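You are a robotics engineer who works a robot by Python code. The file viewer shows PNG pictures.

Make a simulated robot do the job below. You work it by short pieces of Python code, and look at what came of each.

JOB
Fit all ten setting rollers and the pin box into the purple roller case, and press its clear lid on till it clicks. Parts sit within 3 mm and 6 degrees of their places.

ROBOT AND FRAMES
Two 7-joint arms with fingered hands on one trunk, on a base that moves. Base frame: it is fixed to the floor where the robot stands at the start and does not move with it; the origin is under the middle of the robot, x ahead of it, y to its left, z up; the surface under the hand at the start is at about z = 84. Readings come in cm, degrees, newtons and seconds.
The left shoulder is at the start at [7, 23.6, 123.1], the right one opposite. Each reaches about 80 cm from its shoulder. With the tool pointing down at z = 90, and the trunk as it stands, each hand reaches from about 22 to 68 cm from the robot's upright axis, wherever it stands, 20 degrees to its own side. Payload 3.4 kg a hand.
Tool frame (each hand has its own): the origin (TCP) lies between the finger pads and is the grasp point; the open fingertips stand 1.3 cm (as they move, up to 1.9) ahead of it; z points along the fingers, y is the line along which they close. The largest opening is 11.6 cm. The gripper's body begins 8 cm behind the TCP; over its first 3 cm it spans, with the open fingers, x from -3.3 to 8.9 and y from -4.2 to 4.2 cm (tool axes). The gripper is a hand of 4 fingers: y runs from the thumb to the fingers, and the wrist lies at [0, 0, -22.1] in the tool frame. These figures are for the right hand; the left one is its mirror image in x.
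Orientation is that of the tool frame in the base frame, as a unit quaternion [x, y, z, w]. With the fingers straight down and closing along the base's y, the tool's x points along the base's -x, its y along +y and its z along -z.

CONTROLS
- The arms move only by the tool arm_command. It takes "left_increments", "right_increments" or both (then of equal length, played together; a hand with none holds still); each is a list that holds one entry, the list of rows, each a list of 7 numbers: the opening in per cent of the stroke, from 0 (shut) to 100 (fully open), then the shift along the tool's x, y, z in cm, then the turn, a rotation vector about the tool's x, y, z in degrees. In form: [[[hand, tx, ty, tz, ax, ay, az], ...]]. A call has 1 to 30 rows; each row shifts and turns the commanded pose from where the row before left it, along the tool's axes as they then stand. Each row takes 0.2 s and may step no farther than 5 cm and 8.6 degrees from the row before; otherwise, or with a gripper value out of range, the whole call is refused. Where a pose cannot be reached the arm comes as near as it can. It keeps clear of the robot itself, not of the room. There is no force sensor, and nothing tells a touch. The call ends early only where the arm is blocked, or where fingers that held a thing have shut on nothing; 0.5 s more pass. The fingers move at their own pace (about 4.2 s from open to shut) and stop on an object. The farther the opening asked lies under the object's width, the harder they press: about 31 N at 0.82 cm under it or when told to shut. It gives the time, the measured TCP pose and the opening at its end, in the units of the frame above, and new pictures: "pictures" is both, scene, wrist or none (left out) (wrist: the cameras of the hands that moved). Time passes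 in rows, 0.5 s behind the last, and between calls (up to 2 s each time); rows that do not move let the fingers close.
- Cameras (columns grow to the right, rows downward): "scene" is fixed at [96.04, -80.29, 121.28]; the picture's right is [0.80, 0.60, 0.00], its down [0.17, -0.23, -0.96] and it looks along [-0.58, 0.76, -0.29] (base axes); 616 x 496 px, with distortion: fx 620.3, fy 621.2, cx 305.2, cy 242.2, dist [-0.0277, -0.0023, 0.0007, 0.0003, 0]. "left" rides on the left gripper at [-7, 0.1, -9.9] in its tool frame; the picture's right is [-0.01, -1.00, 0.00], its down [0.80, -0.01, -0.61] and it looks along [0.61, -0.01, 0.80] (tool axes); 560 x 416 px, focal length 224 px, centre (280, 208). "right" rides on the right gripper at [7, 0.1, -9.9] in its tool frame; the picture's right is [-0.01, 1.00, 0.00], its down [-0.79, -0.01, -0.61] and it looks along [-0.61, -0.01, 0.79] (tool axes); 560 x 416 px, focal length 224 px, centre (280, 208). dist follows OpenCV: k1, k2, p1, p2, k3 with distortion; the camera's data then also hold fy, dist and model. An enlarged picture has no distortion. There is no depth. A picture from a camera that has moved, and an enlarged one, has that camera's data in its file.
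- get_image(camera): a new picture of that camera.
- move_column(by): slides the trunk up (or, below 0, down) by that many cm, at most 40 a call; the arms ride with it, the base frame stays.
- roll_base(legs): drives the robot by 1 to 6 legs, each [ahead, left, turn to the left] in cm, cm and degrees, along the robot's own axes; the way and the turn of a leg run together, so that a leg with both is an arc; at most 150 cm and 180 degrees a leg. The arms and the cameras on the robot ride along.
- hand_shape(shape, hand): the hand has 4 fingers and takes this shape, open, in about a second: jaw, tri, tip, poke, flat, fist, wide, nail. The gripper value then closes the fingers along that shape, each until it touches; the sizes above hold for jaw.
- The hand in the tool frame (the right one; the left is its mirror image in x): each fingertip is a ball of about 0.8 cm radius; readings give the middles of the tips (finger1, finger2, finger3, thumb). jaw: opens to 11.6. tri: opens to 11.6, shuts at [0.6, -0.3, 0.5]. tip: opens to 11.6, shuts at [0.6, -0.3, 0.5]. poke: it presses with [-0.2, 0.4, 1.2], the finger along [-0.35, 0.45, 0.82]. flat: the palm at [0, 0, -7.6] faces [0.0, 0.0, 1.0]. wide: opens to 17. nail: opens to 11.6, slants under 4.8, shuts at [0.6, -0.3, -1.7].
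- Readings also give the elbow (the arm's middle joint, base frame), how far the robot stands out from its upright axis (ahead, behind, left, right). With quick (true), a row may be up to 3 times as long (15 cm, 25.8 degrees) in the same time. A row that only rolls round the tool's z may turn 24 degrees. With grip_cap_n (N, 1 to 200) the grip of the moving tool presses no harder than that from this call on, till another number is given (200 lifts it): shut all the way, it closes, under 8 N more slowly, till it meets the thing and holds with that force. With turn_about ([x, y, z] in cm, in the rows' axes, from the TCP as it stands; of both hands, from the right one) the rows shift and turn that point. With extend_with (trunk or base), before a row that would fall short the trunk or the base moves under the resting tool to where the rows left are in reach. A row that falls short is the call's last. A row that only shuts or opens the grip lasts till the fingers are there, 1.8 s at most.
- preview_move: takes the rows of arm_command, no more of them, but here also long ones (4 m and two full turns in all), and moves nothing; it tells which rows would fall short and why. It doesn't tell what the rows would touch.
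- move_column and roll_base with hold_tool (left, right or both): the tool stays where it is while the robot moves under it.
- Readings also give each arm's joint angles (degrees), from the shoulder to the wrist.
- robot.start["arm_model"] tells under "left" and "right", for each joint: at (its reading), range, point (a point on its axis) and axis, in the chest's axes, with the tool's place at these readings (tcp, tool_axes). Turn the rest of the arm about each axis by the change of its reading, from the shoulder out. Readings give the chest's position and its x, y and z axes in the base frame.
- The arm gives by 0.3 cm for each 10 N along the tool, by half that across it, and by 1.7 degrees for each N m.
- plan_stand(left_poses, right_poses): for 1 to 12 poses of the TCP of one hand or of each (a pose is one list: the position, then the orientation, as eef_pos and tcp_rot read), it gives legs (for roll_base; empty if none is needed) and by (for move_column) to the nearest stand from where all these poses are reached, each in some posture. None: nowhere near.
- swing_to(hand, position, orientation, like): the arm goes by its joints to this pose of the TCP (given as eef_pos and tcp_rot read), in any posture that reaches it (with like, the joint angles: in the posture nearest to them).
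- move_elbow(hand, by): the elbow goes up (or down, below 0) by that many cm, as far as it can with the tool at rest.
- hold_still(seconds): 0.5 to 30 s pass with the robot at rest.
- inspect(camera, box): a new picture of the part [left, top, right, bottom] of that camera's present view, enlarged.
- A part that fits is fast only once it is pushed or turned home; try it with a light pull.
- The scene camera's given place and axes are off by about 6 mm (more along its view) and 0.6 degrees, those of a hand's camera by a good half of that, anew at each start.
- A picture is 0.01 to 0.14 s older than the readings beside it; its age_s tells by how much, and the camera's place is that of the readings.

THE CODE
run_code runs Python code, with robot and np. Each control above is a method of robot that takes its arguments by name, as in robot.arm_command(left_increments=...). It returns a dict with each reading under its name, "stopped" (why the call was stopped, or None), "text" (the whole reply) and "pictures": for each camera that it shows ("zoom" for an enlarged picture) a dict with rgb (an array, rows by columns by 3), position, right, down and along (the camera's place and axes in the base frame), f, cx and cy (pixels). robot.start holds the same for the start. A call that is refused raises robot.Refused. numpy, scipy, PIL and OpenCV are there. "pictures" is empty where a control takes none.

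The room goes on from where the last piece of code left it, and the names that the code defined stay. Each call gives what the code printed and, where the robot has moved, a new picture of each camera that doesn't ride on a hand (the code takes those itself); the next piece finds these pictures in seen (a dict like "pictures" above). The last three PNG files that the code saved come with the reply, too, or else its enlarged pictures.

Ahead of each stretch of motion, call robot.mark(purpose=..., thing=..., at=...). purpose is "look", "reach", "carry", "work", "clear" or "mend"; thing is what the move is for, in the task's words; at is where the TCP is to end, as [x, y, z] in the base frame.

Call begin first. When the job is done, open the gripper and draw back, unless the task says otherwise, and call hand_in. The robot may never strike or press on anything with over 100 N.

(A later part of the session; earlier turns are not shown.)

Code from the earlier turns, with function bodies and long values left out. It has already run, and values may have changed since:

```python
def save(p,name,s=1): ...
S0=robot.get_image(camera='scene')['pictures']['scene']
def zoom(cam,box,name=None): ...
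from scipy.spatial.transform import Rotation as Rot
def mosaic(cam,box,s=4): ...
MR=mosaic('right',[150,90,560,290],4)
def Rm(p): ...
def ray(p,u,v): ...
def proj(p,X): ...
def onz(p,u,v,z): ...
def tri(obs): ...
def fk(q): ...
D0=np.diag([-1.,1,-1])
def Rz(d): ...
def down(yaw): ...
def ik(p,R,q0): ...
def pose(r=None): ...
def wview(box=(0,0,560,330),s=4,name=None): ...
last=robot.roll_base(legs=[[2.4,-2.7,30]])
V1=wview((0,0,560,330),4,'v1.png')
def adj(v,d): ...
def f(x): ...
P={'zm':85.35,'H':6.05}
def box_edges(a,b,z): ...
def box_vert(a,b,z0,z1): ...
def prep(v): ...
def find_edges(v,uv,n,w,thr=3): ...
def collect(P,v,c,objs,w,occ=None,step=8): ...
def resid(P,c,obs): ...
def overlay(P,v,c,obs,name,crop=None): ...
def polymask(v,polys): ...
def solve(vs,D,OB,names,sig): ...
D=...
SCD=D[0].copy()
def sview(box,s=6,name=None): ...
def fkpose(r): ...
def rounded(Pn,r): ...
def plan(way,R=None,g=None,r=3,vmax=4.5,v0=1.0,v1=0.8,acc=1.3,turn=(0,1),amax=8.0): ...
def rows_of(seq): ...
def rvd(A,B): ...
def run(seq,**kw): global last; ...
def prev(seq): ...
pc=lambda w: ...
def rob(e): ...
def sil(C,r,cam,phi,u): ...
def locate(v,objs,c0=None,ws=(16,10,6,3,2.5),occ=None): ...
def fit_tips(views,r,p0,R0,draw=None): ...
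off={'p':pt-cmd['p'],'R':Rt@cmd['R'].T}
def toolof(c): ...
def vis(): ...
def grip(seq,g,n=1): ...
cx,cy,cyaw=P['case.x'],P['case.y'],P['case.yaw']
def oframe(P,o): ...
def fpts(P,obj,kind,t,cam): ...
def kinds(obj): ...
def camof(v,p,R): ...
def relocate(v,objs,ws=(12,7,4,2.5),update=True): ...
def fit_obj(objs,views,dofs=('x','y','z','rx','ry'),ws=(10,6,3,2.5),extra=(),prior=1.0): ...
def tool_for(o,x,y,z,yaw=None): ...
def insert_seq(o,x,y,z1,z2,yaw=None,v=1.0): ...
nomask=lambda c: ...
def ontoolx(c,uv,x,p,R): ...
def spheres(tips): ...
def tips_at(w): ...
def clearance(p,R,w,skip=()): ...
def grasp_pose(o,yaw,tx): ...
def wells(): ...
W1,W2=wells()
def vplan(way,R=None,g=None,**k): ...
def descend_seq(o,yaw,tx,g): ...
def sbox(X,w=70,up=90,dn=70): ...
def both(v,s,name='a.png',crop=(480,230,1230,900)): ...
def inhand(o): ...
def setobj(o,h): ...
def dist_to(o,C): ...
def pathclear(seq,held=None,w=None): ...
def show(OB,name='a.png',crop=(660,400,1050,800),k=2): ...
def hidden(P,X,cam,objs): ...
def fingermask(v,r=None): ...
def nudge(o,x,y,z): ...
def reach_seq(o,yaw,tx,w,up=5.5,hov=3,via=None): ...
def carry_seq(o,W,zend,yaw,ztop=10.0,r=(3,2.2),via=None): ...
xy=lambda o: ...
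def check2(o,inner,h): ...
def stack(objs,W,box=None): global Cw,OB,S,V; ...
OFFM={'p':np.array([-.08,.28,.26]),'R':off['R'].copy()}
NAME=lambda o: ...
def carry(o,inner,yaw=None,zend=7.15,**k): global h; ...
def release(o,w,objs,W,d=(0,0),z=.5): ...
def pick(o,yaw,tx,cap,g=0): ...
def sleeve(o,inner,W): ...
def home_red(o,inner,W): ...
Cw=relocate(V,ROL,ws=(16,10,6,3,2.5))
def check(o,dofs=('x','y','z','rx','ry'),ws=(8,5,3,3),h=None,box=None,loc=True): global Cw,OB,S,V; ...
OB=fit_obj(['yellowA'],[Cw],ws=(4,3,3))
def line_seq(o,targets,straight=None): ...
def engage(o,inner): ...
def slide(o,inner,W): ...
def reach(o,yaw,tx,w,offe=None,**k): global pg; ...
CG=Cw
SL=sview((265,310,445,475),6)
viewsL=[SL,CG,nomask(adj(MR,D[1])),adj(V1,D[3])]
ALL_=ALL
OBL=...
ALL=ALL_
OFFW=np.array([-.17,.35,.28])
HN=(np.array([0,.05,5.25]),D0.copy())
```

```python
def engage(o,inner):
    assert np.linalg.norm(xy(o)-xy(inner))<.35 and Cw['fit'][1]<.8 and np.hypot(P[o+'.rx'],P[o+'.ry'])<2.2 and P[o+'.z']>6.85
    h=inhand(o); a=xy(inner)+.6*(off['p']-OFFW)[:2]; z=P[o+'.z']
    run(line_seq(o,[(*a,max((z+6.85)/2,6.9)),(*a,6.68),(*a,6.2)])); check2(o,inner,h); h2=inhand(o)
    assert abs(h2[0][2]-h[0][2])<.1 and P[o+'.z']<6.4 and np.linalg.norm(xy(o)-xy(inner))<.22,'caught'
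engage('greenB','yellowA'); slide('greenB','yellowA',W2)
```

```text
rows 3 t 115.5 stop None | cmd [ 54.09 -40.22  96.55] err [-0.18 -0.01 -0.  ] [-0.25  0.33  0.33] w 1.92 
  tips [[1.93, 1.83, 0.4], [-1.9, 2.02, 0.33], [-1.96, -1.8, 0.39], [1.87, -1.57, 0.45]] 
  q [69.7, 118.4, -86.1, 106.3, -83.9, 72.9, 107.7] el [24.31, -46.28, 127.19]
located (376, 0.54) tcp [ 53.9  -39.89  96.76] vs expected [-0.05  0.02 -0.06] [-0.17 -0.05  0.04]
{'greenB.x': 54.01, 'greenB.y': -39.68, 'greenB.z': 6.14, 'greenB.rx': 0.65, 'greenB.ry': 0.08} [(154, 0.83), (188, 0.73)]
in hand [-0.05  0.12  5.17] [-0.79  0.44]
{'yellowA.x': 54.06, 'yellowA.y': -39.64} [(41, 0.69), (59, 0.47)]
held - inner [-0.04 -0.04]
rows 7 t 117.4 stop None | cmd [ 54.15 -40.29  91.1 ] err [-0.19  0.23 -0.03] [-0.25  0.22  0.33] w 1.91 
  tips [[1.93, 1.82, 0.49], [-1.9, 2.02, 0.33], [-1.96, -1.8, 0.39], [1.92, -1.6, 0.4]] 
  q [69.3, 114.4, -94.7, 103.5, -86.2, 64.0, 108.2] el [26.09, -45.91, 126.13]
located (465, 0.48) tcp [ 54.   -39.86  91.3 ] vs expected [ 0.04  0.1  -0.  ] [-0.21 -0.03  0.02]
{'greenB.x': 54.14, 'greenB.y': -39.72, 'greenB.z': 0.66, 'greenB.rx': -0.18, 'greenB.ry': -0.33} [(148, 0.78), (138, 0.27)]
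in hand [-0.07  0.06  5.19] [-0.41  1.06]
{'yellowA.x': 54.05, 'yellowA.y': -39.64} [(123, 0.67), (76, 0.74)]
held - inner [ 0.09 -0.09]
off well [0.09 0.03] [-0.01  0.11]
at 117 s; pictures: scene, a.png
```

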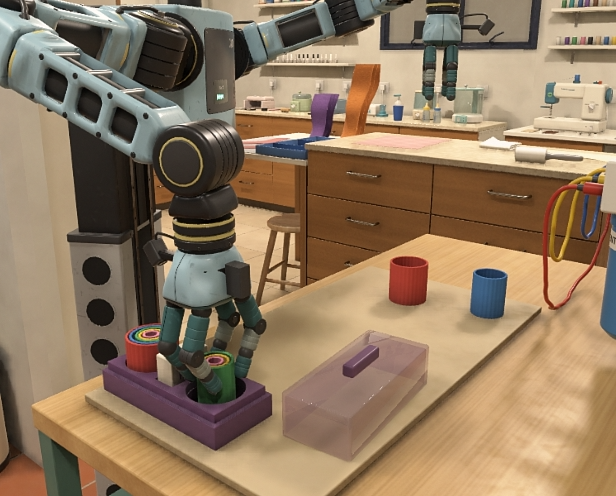

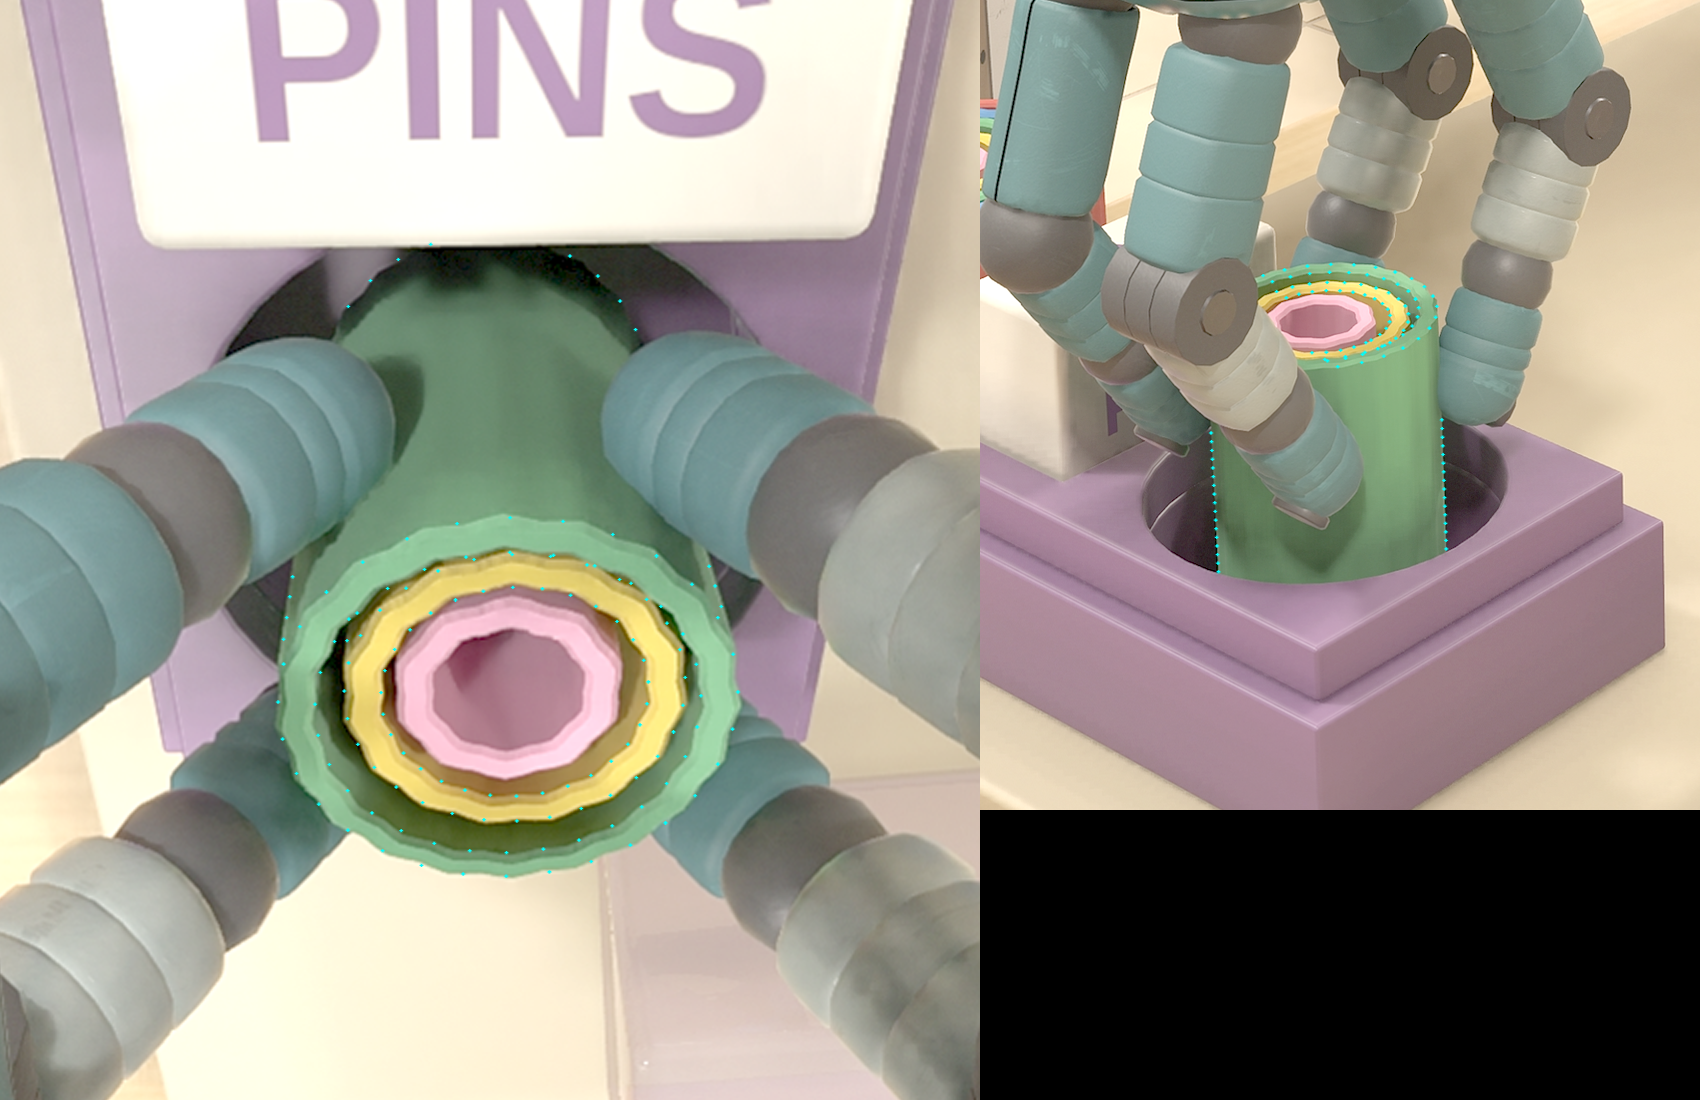

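```python
release('greenB',5.45,['pinkA','yellowA','greenB'],W2,(-.06,-.02),z=.49)
s0=adj(S0,SCD); v1=adj(V1,D[3])
tube=np.array([(1255,990),(1200,1003),(1150,1022),(1100,1060),(1070,1105),(1050,1170),(1030,1245),(1015,1318)],float)
tube=np.stack([np.interp(np.linspace(0,7,200),range(8),tube[:,k]) for k in(0,1)],1)
for uv in[(550,306),(546,290),(545,260),(546,230),(549,210),(556,195),(570,187),(585,188)]:
    r=[tri([(s0,uv),(v1,tuple(q))]) for q in tube]; i=np.argmin([x[1][0] for x in r]); print(uv,r[i])
for yaw in (0,10,20): print(clearance(*grasp_pose('blueA',yaw,0),5.45))
```

```text
rows 2 t 118.7 stop None | cmd [ 54.09 -40.31  90.93] err [-0.07  0.09  0.02] [-0.25  0.22  0.33] w 5.43 
  tips [[1.87, 3.54, 0.45], [-1.88, 3.53, 0.5], [-1.92, -3.48, 0.5], [1.89, -3.49, 0.49]] 
  q [69.2, 114.5, -94.9, 103.5, -86.1, 63.8, 108.1] el [26.09, -45.91, 126.13]
located (311, 0.31) tcp [ 53.91 -39.98  91.2 ] vs expected [-0.04 -0.1   0.07] [ 0.19 -0.12 -0.04]
{'pinkA.x': 53.97, 'pinkA.y': -39.7, 'yellowA.x': 54.04, 'yellowA.y': -39.65, 'greenB.x': 54.03, 'greenB.y': -39.82} [(428, 0.74), (355, 0.72)]
{'pinkA': [-0.08, 0.05], 'yellowA': [-0.01, 0.1], 'greenB': [-0.03, -0.07]}
(550, 306) (array([73.33, 10.79, 86.69]), [0.0, 0.0])
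(546, 290) (array([73.98,  5.11, 91.09]), [0.0, 0.0])
(545, 260) (array([74.24,  1.95, 96.37]), [0.0, 0.0])
(546, 230) (array([ 74.17,   1.03, 100.7 ]), [0.01, 0.01])
(549, 210) (array([ 74.37,   0.63, 103.49]), [0.0, 0.0])
(556, 195) (array([ 74.85,   0.68, 105.18]), [0.36, 0.36])
(570, 187) (array([ 75.96,   1.22, 105.52]), [1.17, 1.17])
(585, 188) (array([ 77.46,   1.85, 105.17]), [1.51, 1.51])
[('blueA', 0.7), ('redA', 6.63), ('lid', 19.36), ('case', 36.61)]
[('blueA', 0.7), ('redA', 7.31), ('lid', 19.28), ('case', 36.53)]
[('blueA', 0.7), ('redA', 6.76), ('lid', 19.14), ('case', 36.63)]
at 119 s; pictures: scene, a.png
```

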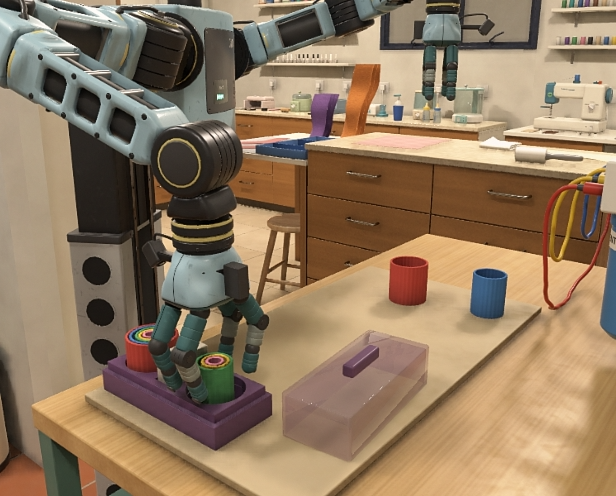

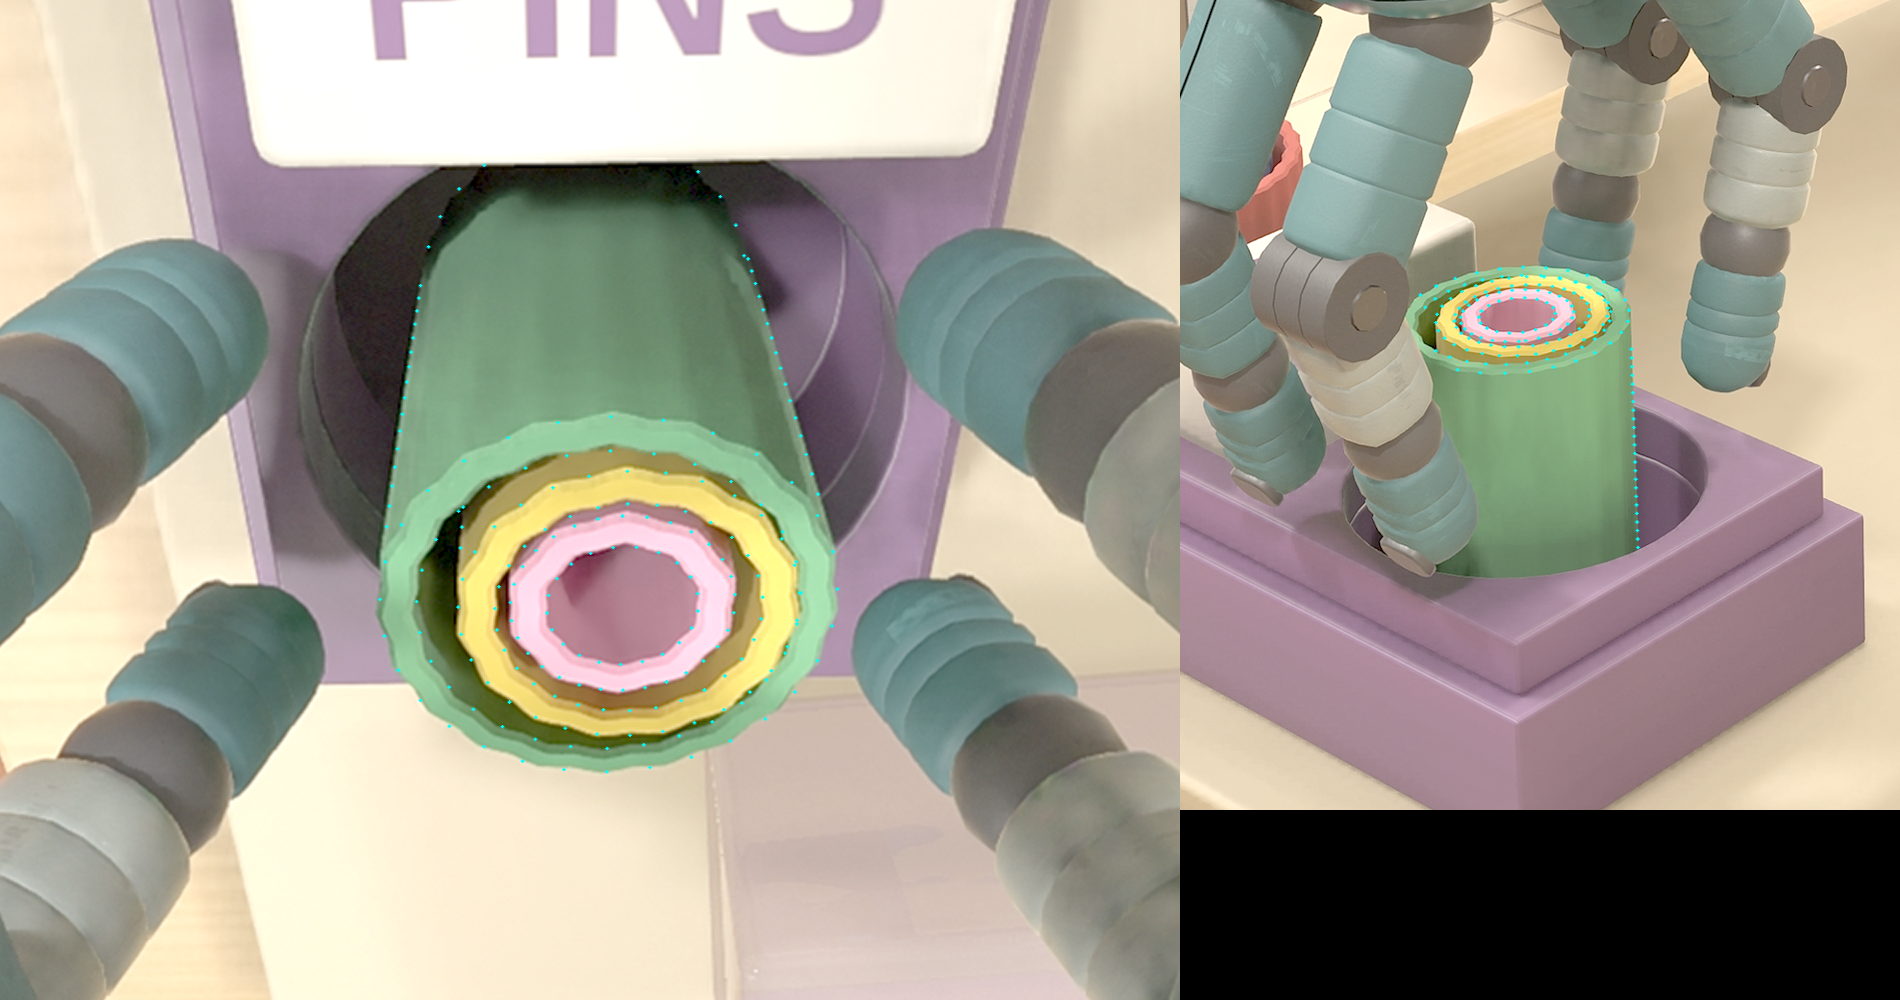

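```python
RM=Rot.from_rotvec(np.radians([.0,.25,.2])).as_matrix(); print(rvd(off['R'],np.eye(3)),rvd(OFFM['R'],np.eye(3)))
reach('blueA',10,0,5.45,offe=[-.18,.1,.22])
```

```text
[-0.11  0.03  0.25] [0.12 0.05 0.01]
['greenB 1.0', 'greenB 1.2', 'greenB 3.0', 'yellowA 3.2', 'greenB 4.4', 'lid 5.3', 'lid 5.0', 'lid 5.0', 'lid 5.6', 'lid 8.0', 'blueA 5.8', 'blueA 3.8', 'blueA 3.8', 'blueA 2.9', 'blueA 1.9', 'blueA 1.4'] [('blueA', 0.7), ('redA', 7.31), ('lid', 19.28), ('case', 36.53)]
every row is in reach
right fingertips at the last pose, as now bent (base frame): [[63.2, 8.8, 90.0], [67.0, 9.4, 90.0], [68.2, 2.5, 90.0], [64.4, 1.9, 90.0]]
rows 16 t 122.4 stop None | cmd [65.93  5.51 93.51] err [-0.13  0.2   0.02] [-0.    0.16  0.12] w 5.44 
  tips [[1.87, 3.54, 0.45], [-1.88, 3.53, 0.5], [-1.92, -3.48, 0.5], [1.89, -3.49, 0.49]] 
  q [76.7, 34.6, -80.5, 65.6, -100.5, 87.0, 139.8] el [47.65, -18.91, 117.77]
located (182, 0.45) tcp [65.64  5.67 93.8 ] vs expected [-0.11  0.06  0.07] [-0.01  0.36  0.15]
{'blueA.x': 65.75, 'blueA.y': 5.61} [(188, 0.45), (206, 0.3)]
in hand [-0.14 -0.08  8.35] [0.35 0.05]
at 122 s; pictures: scene, a.png
```

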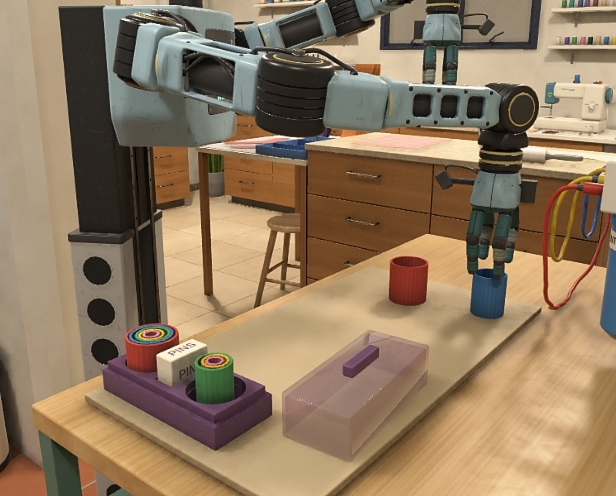

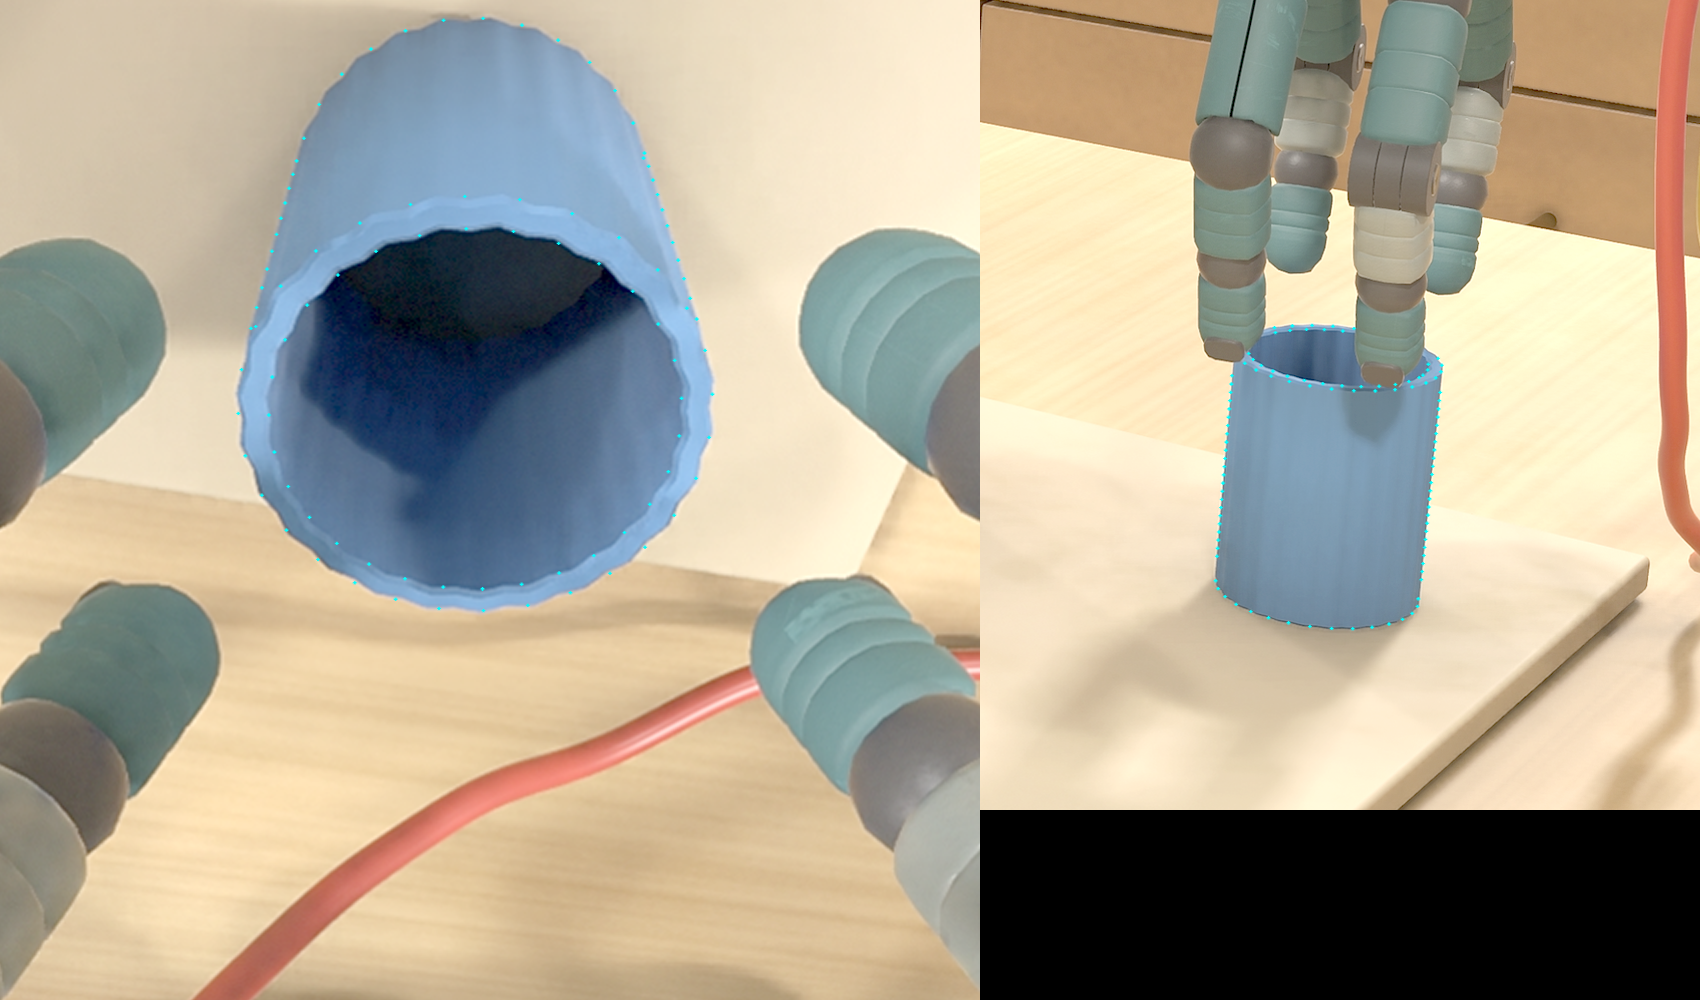

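```python
RM=Rot.from_rotvec(np.radians([.03,.1,.15])).as_matrix()
def pick2(o,yaw,cap,offe):
    off['R']=RM.copy(); off['p']=off['p']+.4*(np.array(offe)-off['p'])
    run(descend_seq(o,yaw,0,0),grip_cap_n=cap); check(o,loc=False,h=HN)
pick2('blueA',10,4,[-.2,.13,.24])
```

```text
rows 5 t 124.9 stop None | cmd [66.    5.46 90.46] err [-0.18  0.15  0.03] [0.13 0.22 0.02] w 3.12 
  tips [[1.89, 2.35, 0.46], [-1.85, 2.49, 0.49], [-1.85, -2.44, 0.46], [1.88, -2.41, 0.48]] 
  q [74.0, 33.5, -81.4, 63.2, -101.6, 83.5, 138.8] el [47.59, -18.79, 116.78]
{'blueA.x': 65.76, 'blueA.y': 5.6, 'blueA.z': 0.07, 'blueA.rx': -0.12, 'blueA.ry': 0.14} [(156, 0.91), (139, 0.57)]
in hand [-0.01 -0.01  5.21] [-0.16  0.1 ]
at 125 s; pictures: scene, a.png
```

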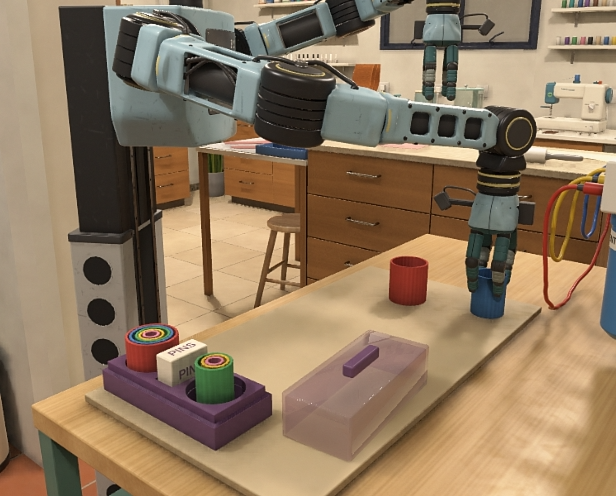

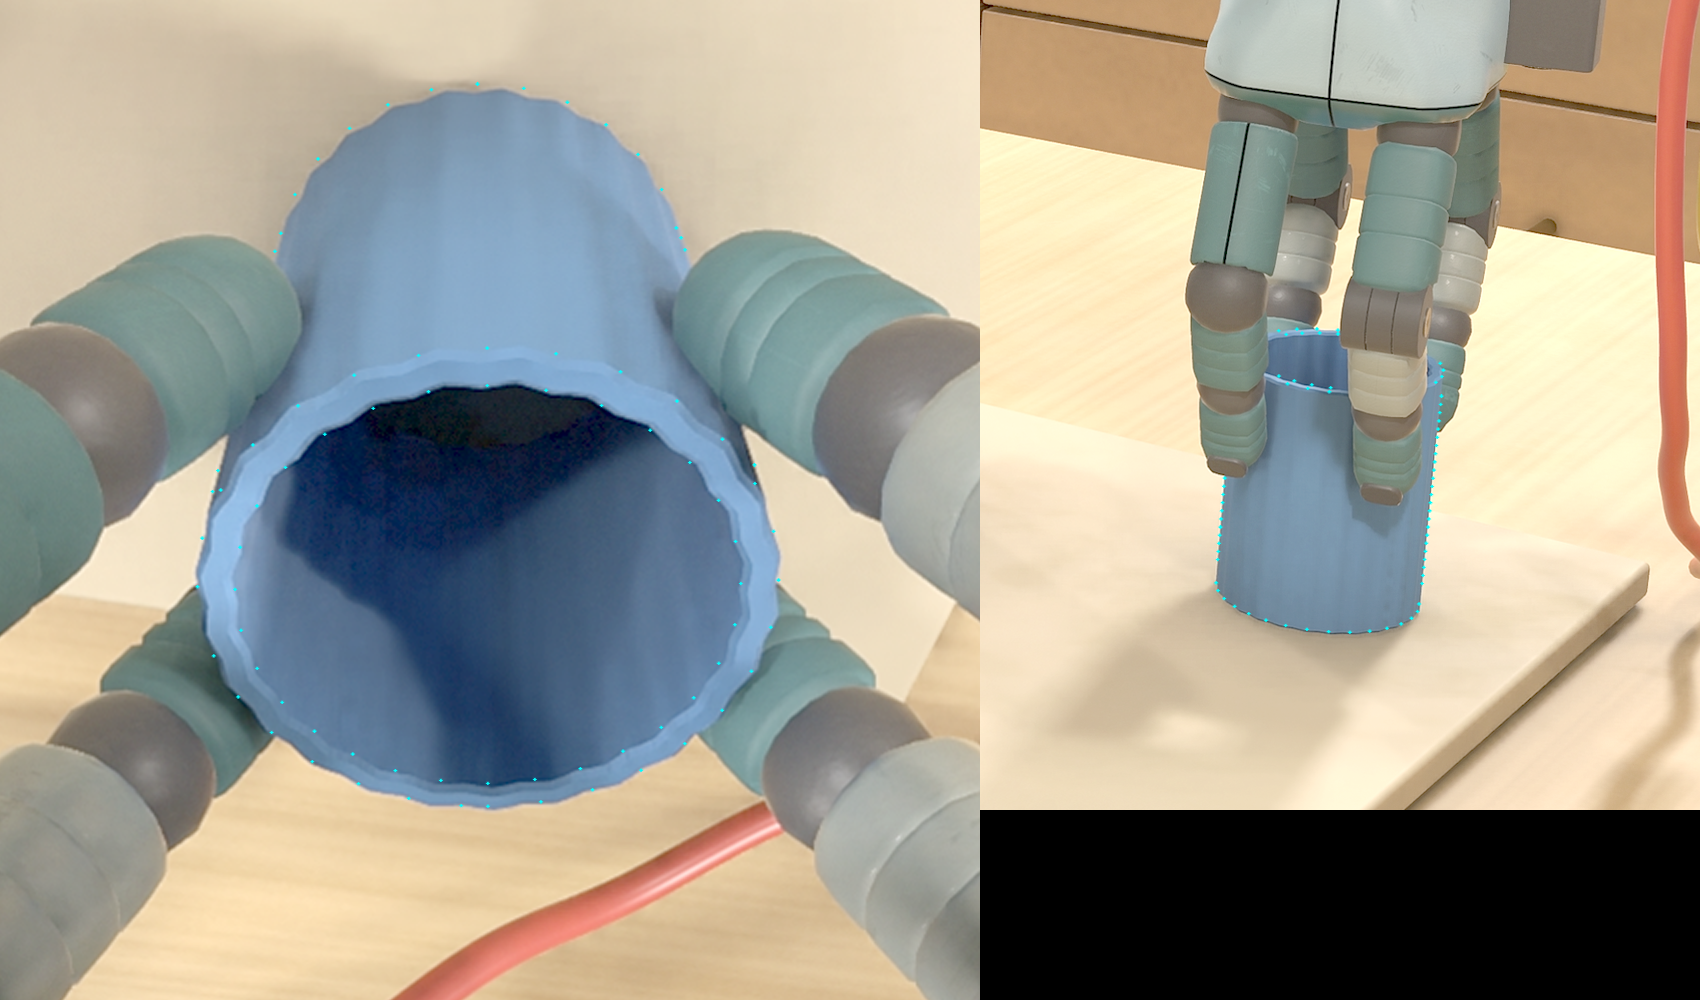

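```python
def fitok(): return all(np.median(np.abs(resid(P,c,ob)))<1.0 for c,ob in OB)
OFFW=np.array([-.18,.34,.26])
carry('blueA','greenB',r=(6,2.0)); assert fitok(); engage('blueA','greenB'); assert fitok(); slide('blueA','greenB',W2)
```

```text
['redA 7.0', 'redA 7.0', 'redA 7.0', 'redA 6.9', 'redA 7.0', 'redA 7.5', 'redA 9.1', 'lid 8.1', 'lid 5.7', 'lid 5.1', 'lid 5.1', 'lid 5.2', 'lid 5.6', 'greenB 3.6', 'pinkA 3.3', 'greenB 2.3', 'greenB 1.2', 'greenB 0.7', 'greenB 0.6']
every row is in reach
right fingertips at the last pose, as 
rows 19 t 129.2 stop None | cmd [ 54.2  -40.15  97.55] err [-0.27 -0.05  0.11] [-0.08  0.33 -0.04] w 3.12 
  tips [[1.89, 2.35, 0.46], [-1.85, 2.49, 0.49], [-1.85, -2.44, 0.46], [1.88, -2.41, 0.48]] 
  q [75.3, 117.8, -87.2, 106.3, -86.3, 78.4, 109.2] el [24.59, -46.17, 126.07]
located (456, 0.51) tcp [ 53.99 -39.9   97.77] vs expected [ 0.05  0.1  -0.05] [ 0.05  0.23 -0.17]
{'blueA.x': 54.08, 'blueA.y': -39.86, 'blueA.z': 7.12, 'blueA.rx': 0.25, 'blueA.ry': -0.49} [(153, 0.85), (192, 0.86)]
in hand [-0.11  0.04  5.19] [ 0.71 -0.22]
{'greenB.x': 54.04, 'greenB.y': -39.83} [(64, 0.91), (82, 0.26)]
held - inner [ 0.05 -0.03]
rows 3 t 130.1 stop None | cmd [ 54.13 -40.17  96.62] err [-0.23  0.11  0.18] [-0.08  0.33 -0.04] w 3.12 
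  tips [[1.89, 2.35, 0.46], [-1.85, 2.49, 0.49], [-1.85, -2.44, 0.46], [1.88, -2.41, 0.48]] 
  q [74.8, 117.6, -88.3, 106.6, -86.6, 76.7, 109.6] el [24.43, -46.35, 125.7]
located (449, 0.54) tcp [ 53.88 -39.77  96.95] vs expected [-0.05  0.15  0.11] [-0.05 -0.08 -0.01]
{'blueA.x': 53.97, 'blueA.y': -39.75, 'blueA.z': 6.3, 'blueA.rx': 0.12, 'blueA.ry': -0.46} [(155, 0.76), (193, 0.91)]
in hand [-0.11  0.03  5.2 ] [ 0.6  -0.14]
{'greenB.x': 54.03, 'greenB.y': -39.82} [(71, 0.73), (63, 0.29)]
held - inner [-0.06  0.08]
rows 7 t 131.9 stop None | cmd [ 54.23 -40.17  91.01] err [-0.27 -0.01  0.  ] [-0.08  0.33 -0.04] w 3.12 
  tips [[1.89, 2.35, 0.46], [-1.85, 2.49, 0.49], [-1.85, -2.44, 0.46], [1.88, -2.41, 0.48]] 
  q [71.6, 113.6, -95.8, 103.3, -88.0, 66.2, 109.9] el [26.45, -45.82, 125.52]
located (593, 0.52) tcp [ 54.05 -39.88  91.25] vs expected [ 0.07 -0.11 -0.08] [-0.16 -0.03  0.  ]
{'blueA.x': 54.14, 'blueA.y': -39.88, 'blueA.z': 0.59, 'blueA.rx': -0.15, 'blueA.ry': -0.5} [(142, 0.69), (130, 0.89)]
in hand [-0.11  0.02  5.21] [ 0.61 -0.03]
{'greenB.x': 54.02, 'greenB.y': -39.83} [(126, 0.67), (76, 0.82)]
held - inner [ 0.12 -0.06]
off well [ 0.09 -0.14] [-0.03 -0.08]
at 132 s; pictures: scene, a.png
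```

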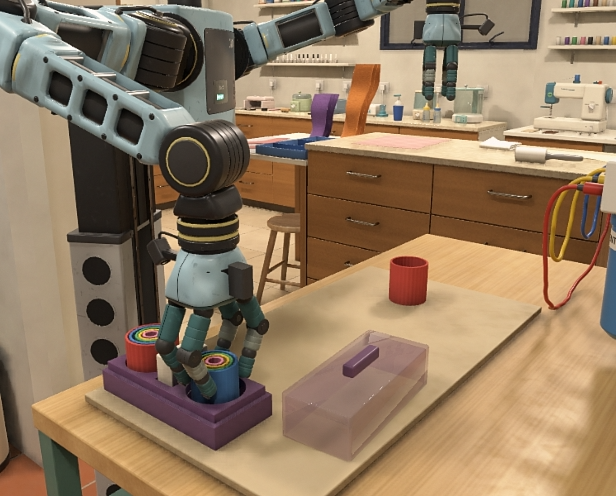

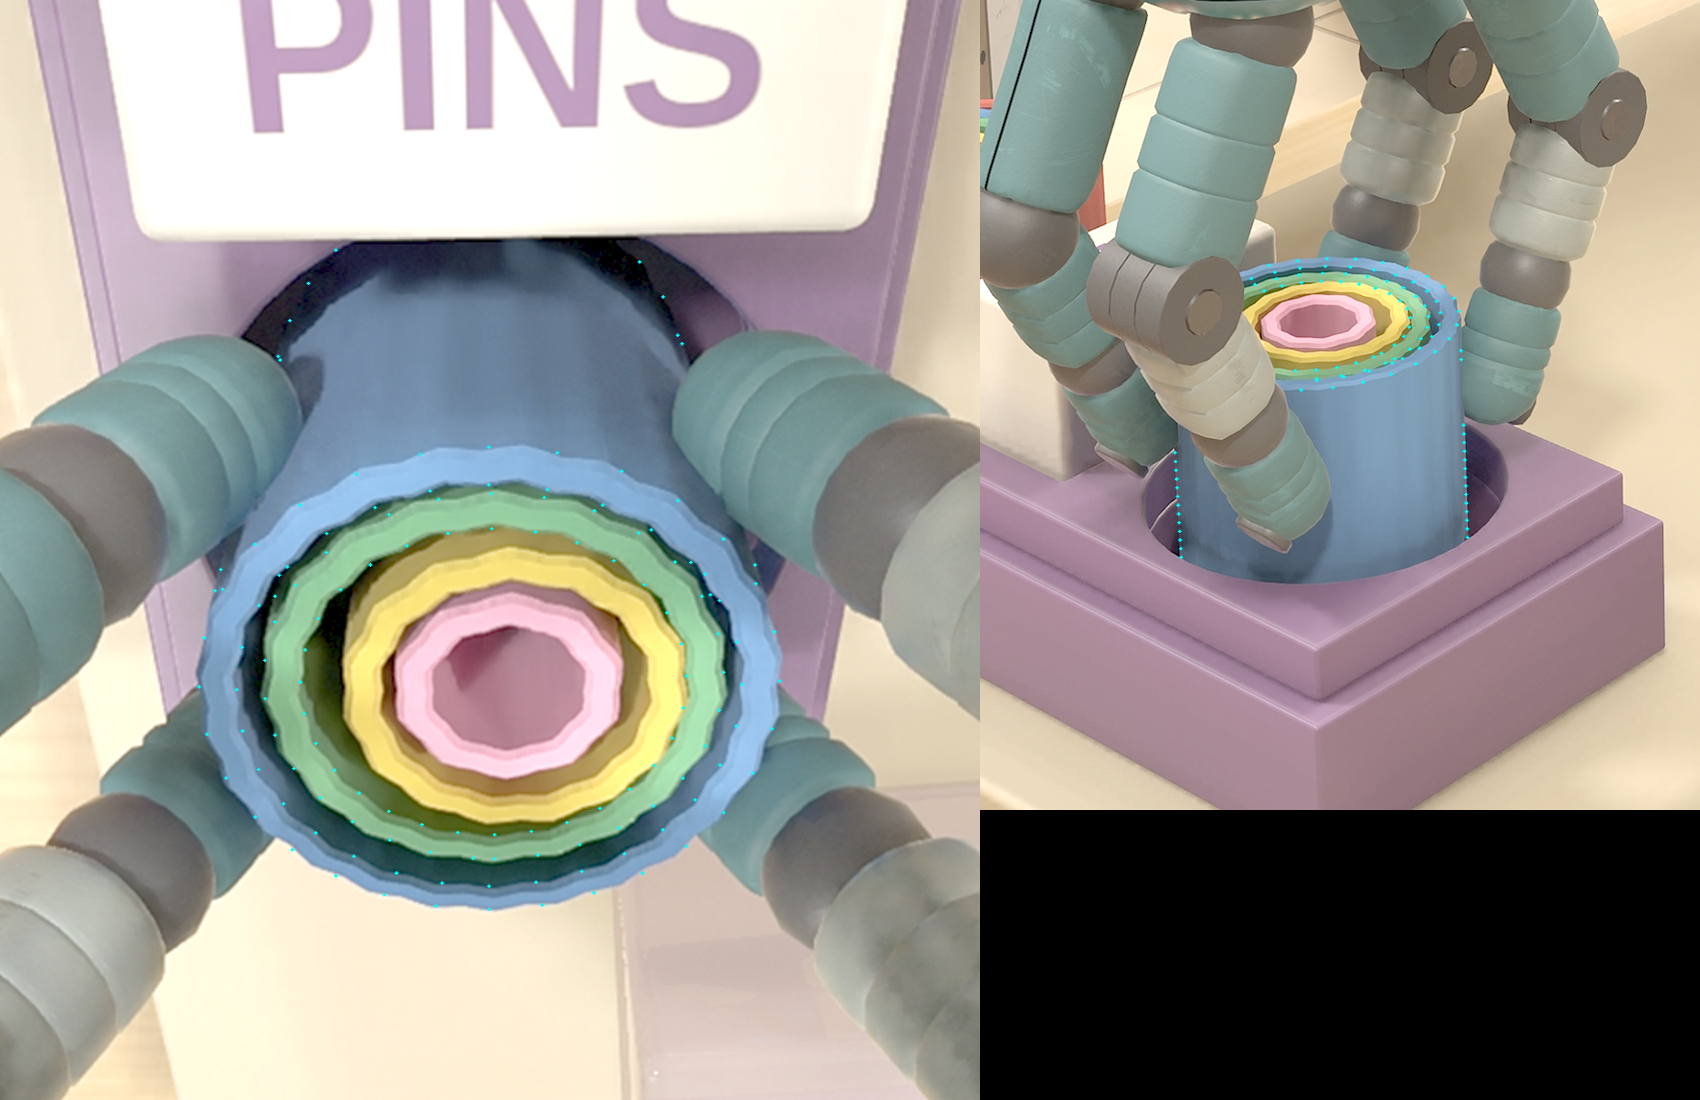

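```python
release('blueA',6.4,['pinkA','yellowA','greenB','blueA'],W2,(-.05,.08),z=.51)
assert np.linalg.norm(xy('blueA')-W2[:2])<.3
off['R']=RM.copy(); reach('redA',18,0,6.4,offe=[-.16,.09,.3])
```

```text
rows 2 t 133.1 stop None | cmd [ 54.18 -40.09  90.92] err [-0.11  0.28 -0.01] [-0.08  0.33 -0.04] w 6.47 
  tips [[1.94, 3.96, 0.46], [-1.93, 3.96, 0.57], [-1.79, -4.02, 0.43], [1.88, -4.01, 0.46]] 
  q [71.5, 113.4, -95.9, 103.4, -88.0, 66.1, 110.1] el [26.57, -45.73, 125.46]
located (310, 0.26) tcp [ 54.04 -39.72  91.12] vs expected [ 0.04  0.08 -0.05] [ 0.05 -0.04  0.03]
{'pinkA.x': 53.97, 'pinkA.y': -39.69, 'yellowA.x': 54.04, 'yellowA.y': -39.64, 'greenB.x': 54.01, 'greenB.y': -39.83, 'blueA.x': 54.16, 'blueA.y': -39.79} [(526, 0.72), (434, 0.88)]
{'pinkA': [-0.08, 0.05], 'yellowA': [-0.01, 0.1], 'greenB': [-0.04, -0.08], 'blueA': [0.11, -0.04]}
['blueA 1.0', 'blueA 1.2', 'blueA 2.9', 'greenB 3.2', 'blueA 4.4', 'lid 6.8', 'lid 6.6', 'lid 6.3', 'lid 7.2', 'redA 5.2', 'redA 3.7', 'redA 3.7', 'redA 2.9', 'redA 1.8', 'redA 1.3'] [('redA', 0.63), ('lid', 18.43), ('case', 33.23), ('blueA', 34.08)]
every row is in reach
right fingertips at the last pose, as now bent (base frame): [[50.4, 6.5, 89.9], [54.0, 7.7, 89.9], [56.5, 0.1, 89.9], [52.8, -1.1, 89.9]]
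rows 15 t 136.6 stop None | cmd [53.68  3.16 93.43] err [-0.26  0.14  0.05] [ 0.22  0.36 -0.02] w 6.48 
  tips [[1.94, 3.96, 0.46], [-1.93, 3.96, 0.57], [-1.79, -4.02, 0.43], [1.88, -4.01, 0.46]] 
  q [74.7, 49.9, -84.1, 103.8, -100.9, 86.5, 155.2] el [46.54, -26.7, 118.13]
located (180, 0.21) tcp [53.48  3.32 93.75] vs expected [-0.04  0.07  0.02] [-0.07  0.29  0.26]
{'redA.x': 53.52, 'redA.y': 3.25} [(186, 0.19), (198, 0.27)]
in hand [-0.06 -0.08  8.3 ] [0.3  0.03]
at 137 s; pictures: scene, a.png
```

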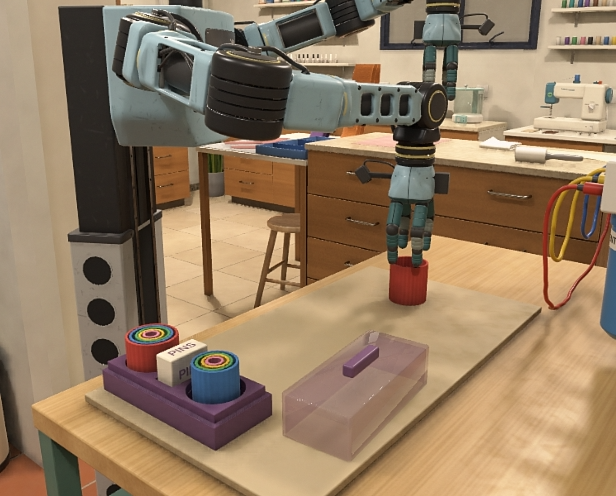

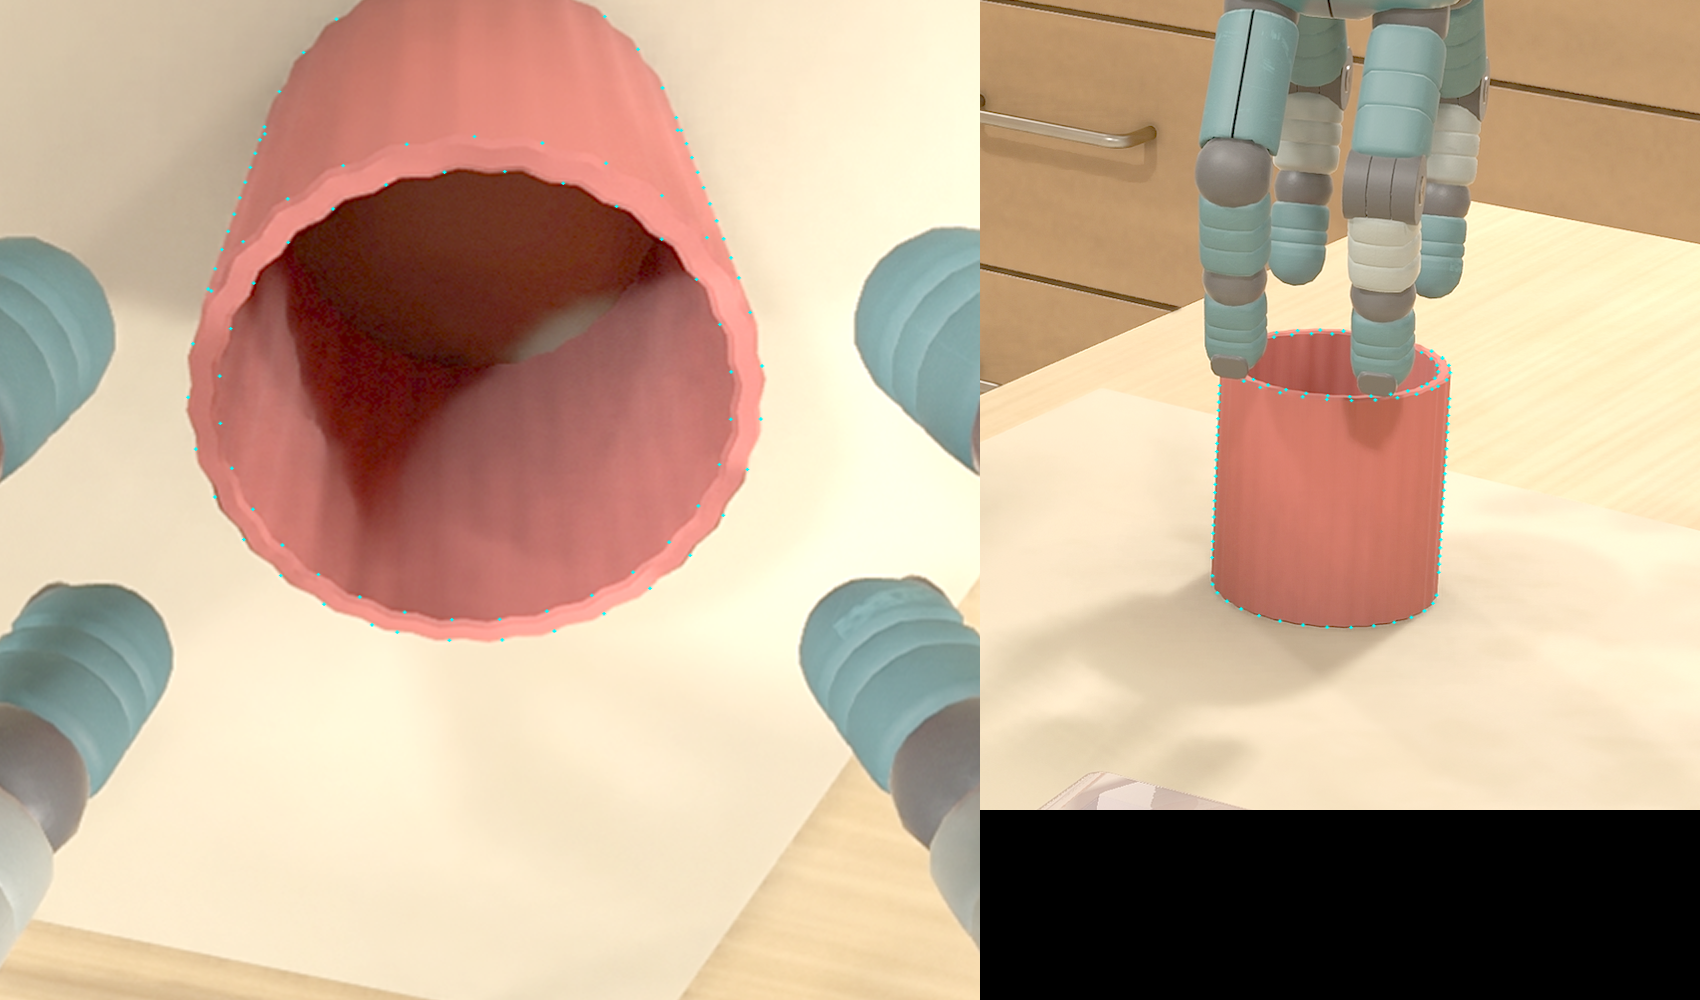

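```python
SC9=sview((90,300,290,460),6)
pick2('redA',18,4.5,[-.16,.1,.3]); assert 4.0<last['right_width']<4.8
OFFW=np.array([-.19,.33,.25])
carry('redA','blueA',r=(6,2.0))
```

```text
rows 5 t 139.1 stop None | cmd [53.7   3.12 90.42] err [-0.29  0.18  0.05] [ 0.22  0.36 -0.02] w 4.37 
  tips [[1.94, 2.95, 0.48], [-1.93, 3.1, 0.54], [-1.9, -3.03, 0.42], [1.9, -2.86, 0.51]] 
  q [71.7, 49.3, -85.5, 102.1, -103.6, 83.1, 154.7] el [46.26, -26.26, 117.21]
{'redA.x': 53.52, 'redA.y': 3.25, 'redA.z': 0.1, 'redA.rx': -0.48, 'redA.ry': 0.12} [(161, 0.47), (145, 0.63)]
in hand [-0.   -0.    5.18] [-0.26  0.42]
['lid 18.9', 'lid 19.3', 'lid 20.3', 'lid 20.0', 'lid 17.0', 'lid 13.5', 'lid 10.3', 'lid 7.8', 'lid 6.4', 'lid 6.3', 'lid 6.4', 'blueA 5.5', 'greenB 3.4', 'pinkA 3.3', 'blueA 2.3', 'blueA 1.2', 'blueA 0.7', 'blueA 0.6']
every row is in reach
right fingertips at the last pose, as 
rows 18 t 143.2 stop None | cmd [ 54.35 -40.12  97.54] err [-0.1   0.12 -0.02] [0.03 0.1  0.07] w 4.35 
  tips [[1.94, 2.95, 0.48], [-1.93, 3.1, 0.54], [-1.9, -3.03, 0.42], [1.9, -2.86, 0.51]] 
  q [77.7, 117.3, -88.3, 105.9, -87.2, 79.4, 109.4] el [24.58, -46.23, 125.26]
located (475, 0.41) tcp [ 54.29 -39.76  97.74] vs expected [ 0.12  0.22 -0.11] [ 0.07 -0.03 -0.05]
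{'redA.x': 54.37, 'redA.y': -39.71, 'redA.z': 7.1, 'redA.rx': 0.23, 'redA.ry': -0.38} [(161, 0.52), (202, 0.56)]
in hand [-0.08  0.05  5.19] [ 0.34 -0.17]
{'blueA.x': 54.08, 'blueA.y': -39.73} [(80, 0.78), (69, 0.72)]
held - inner [0.29 0.02]
at 143 s; pictures: scene, a.png
```

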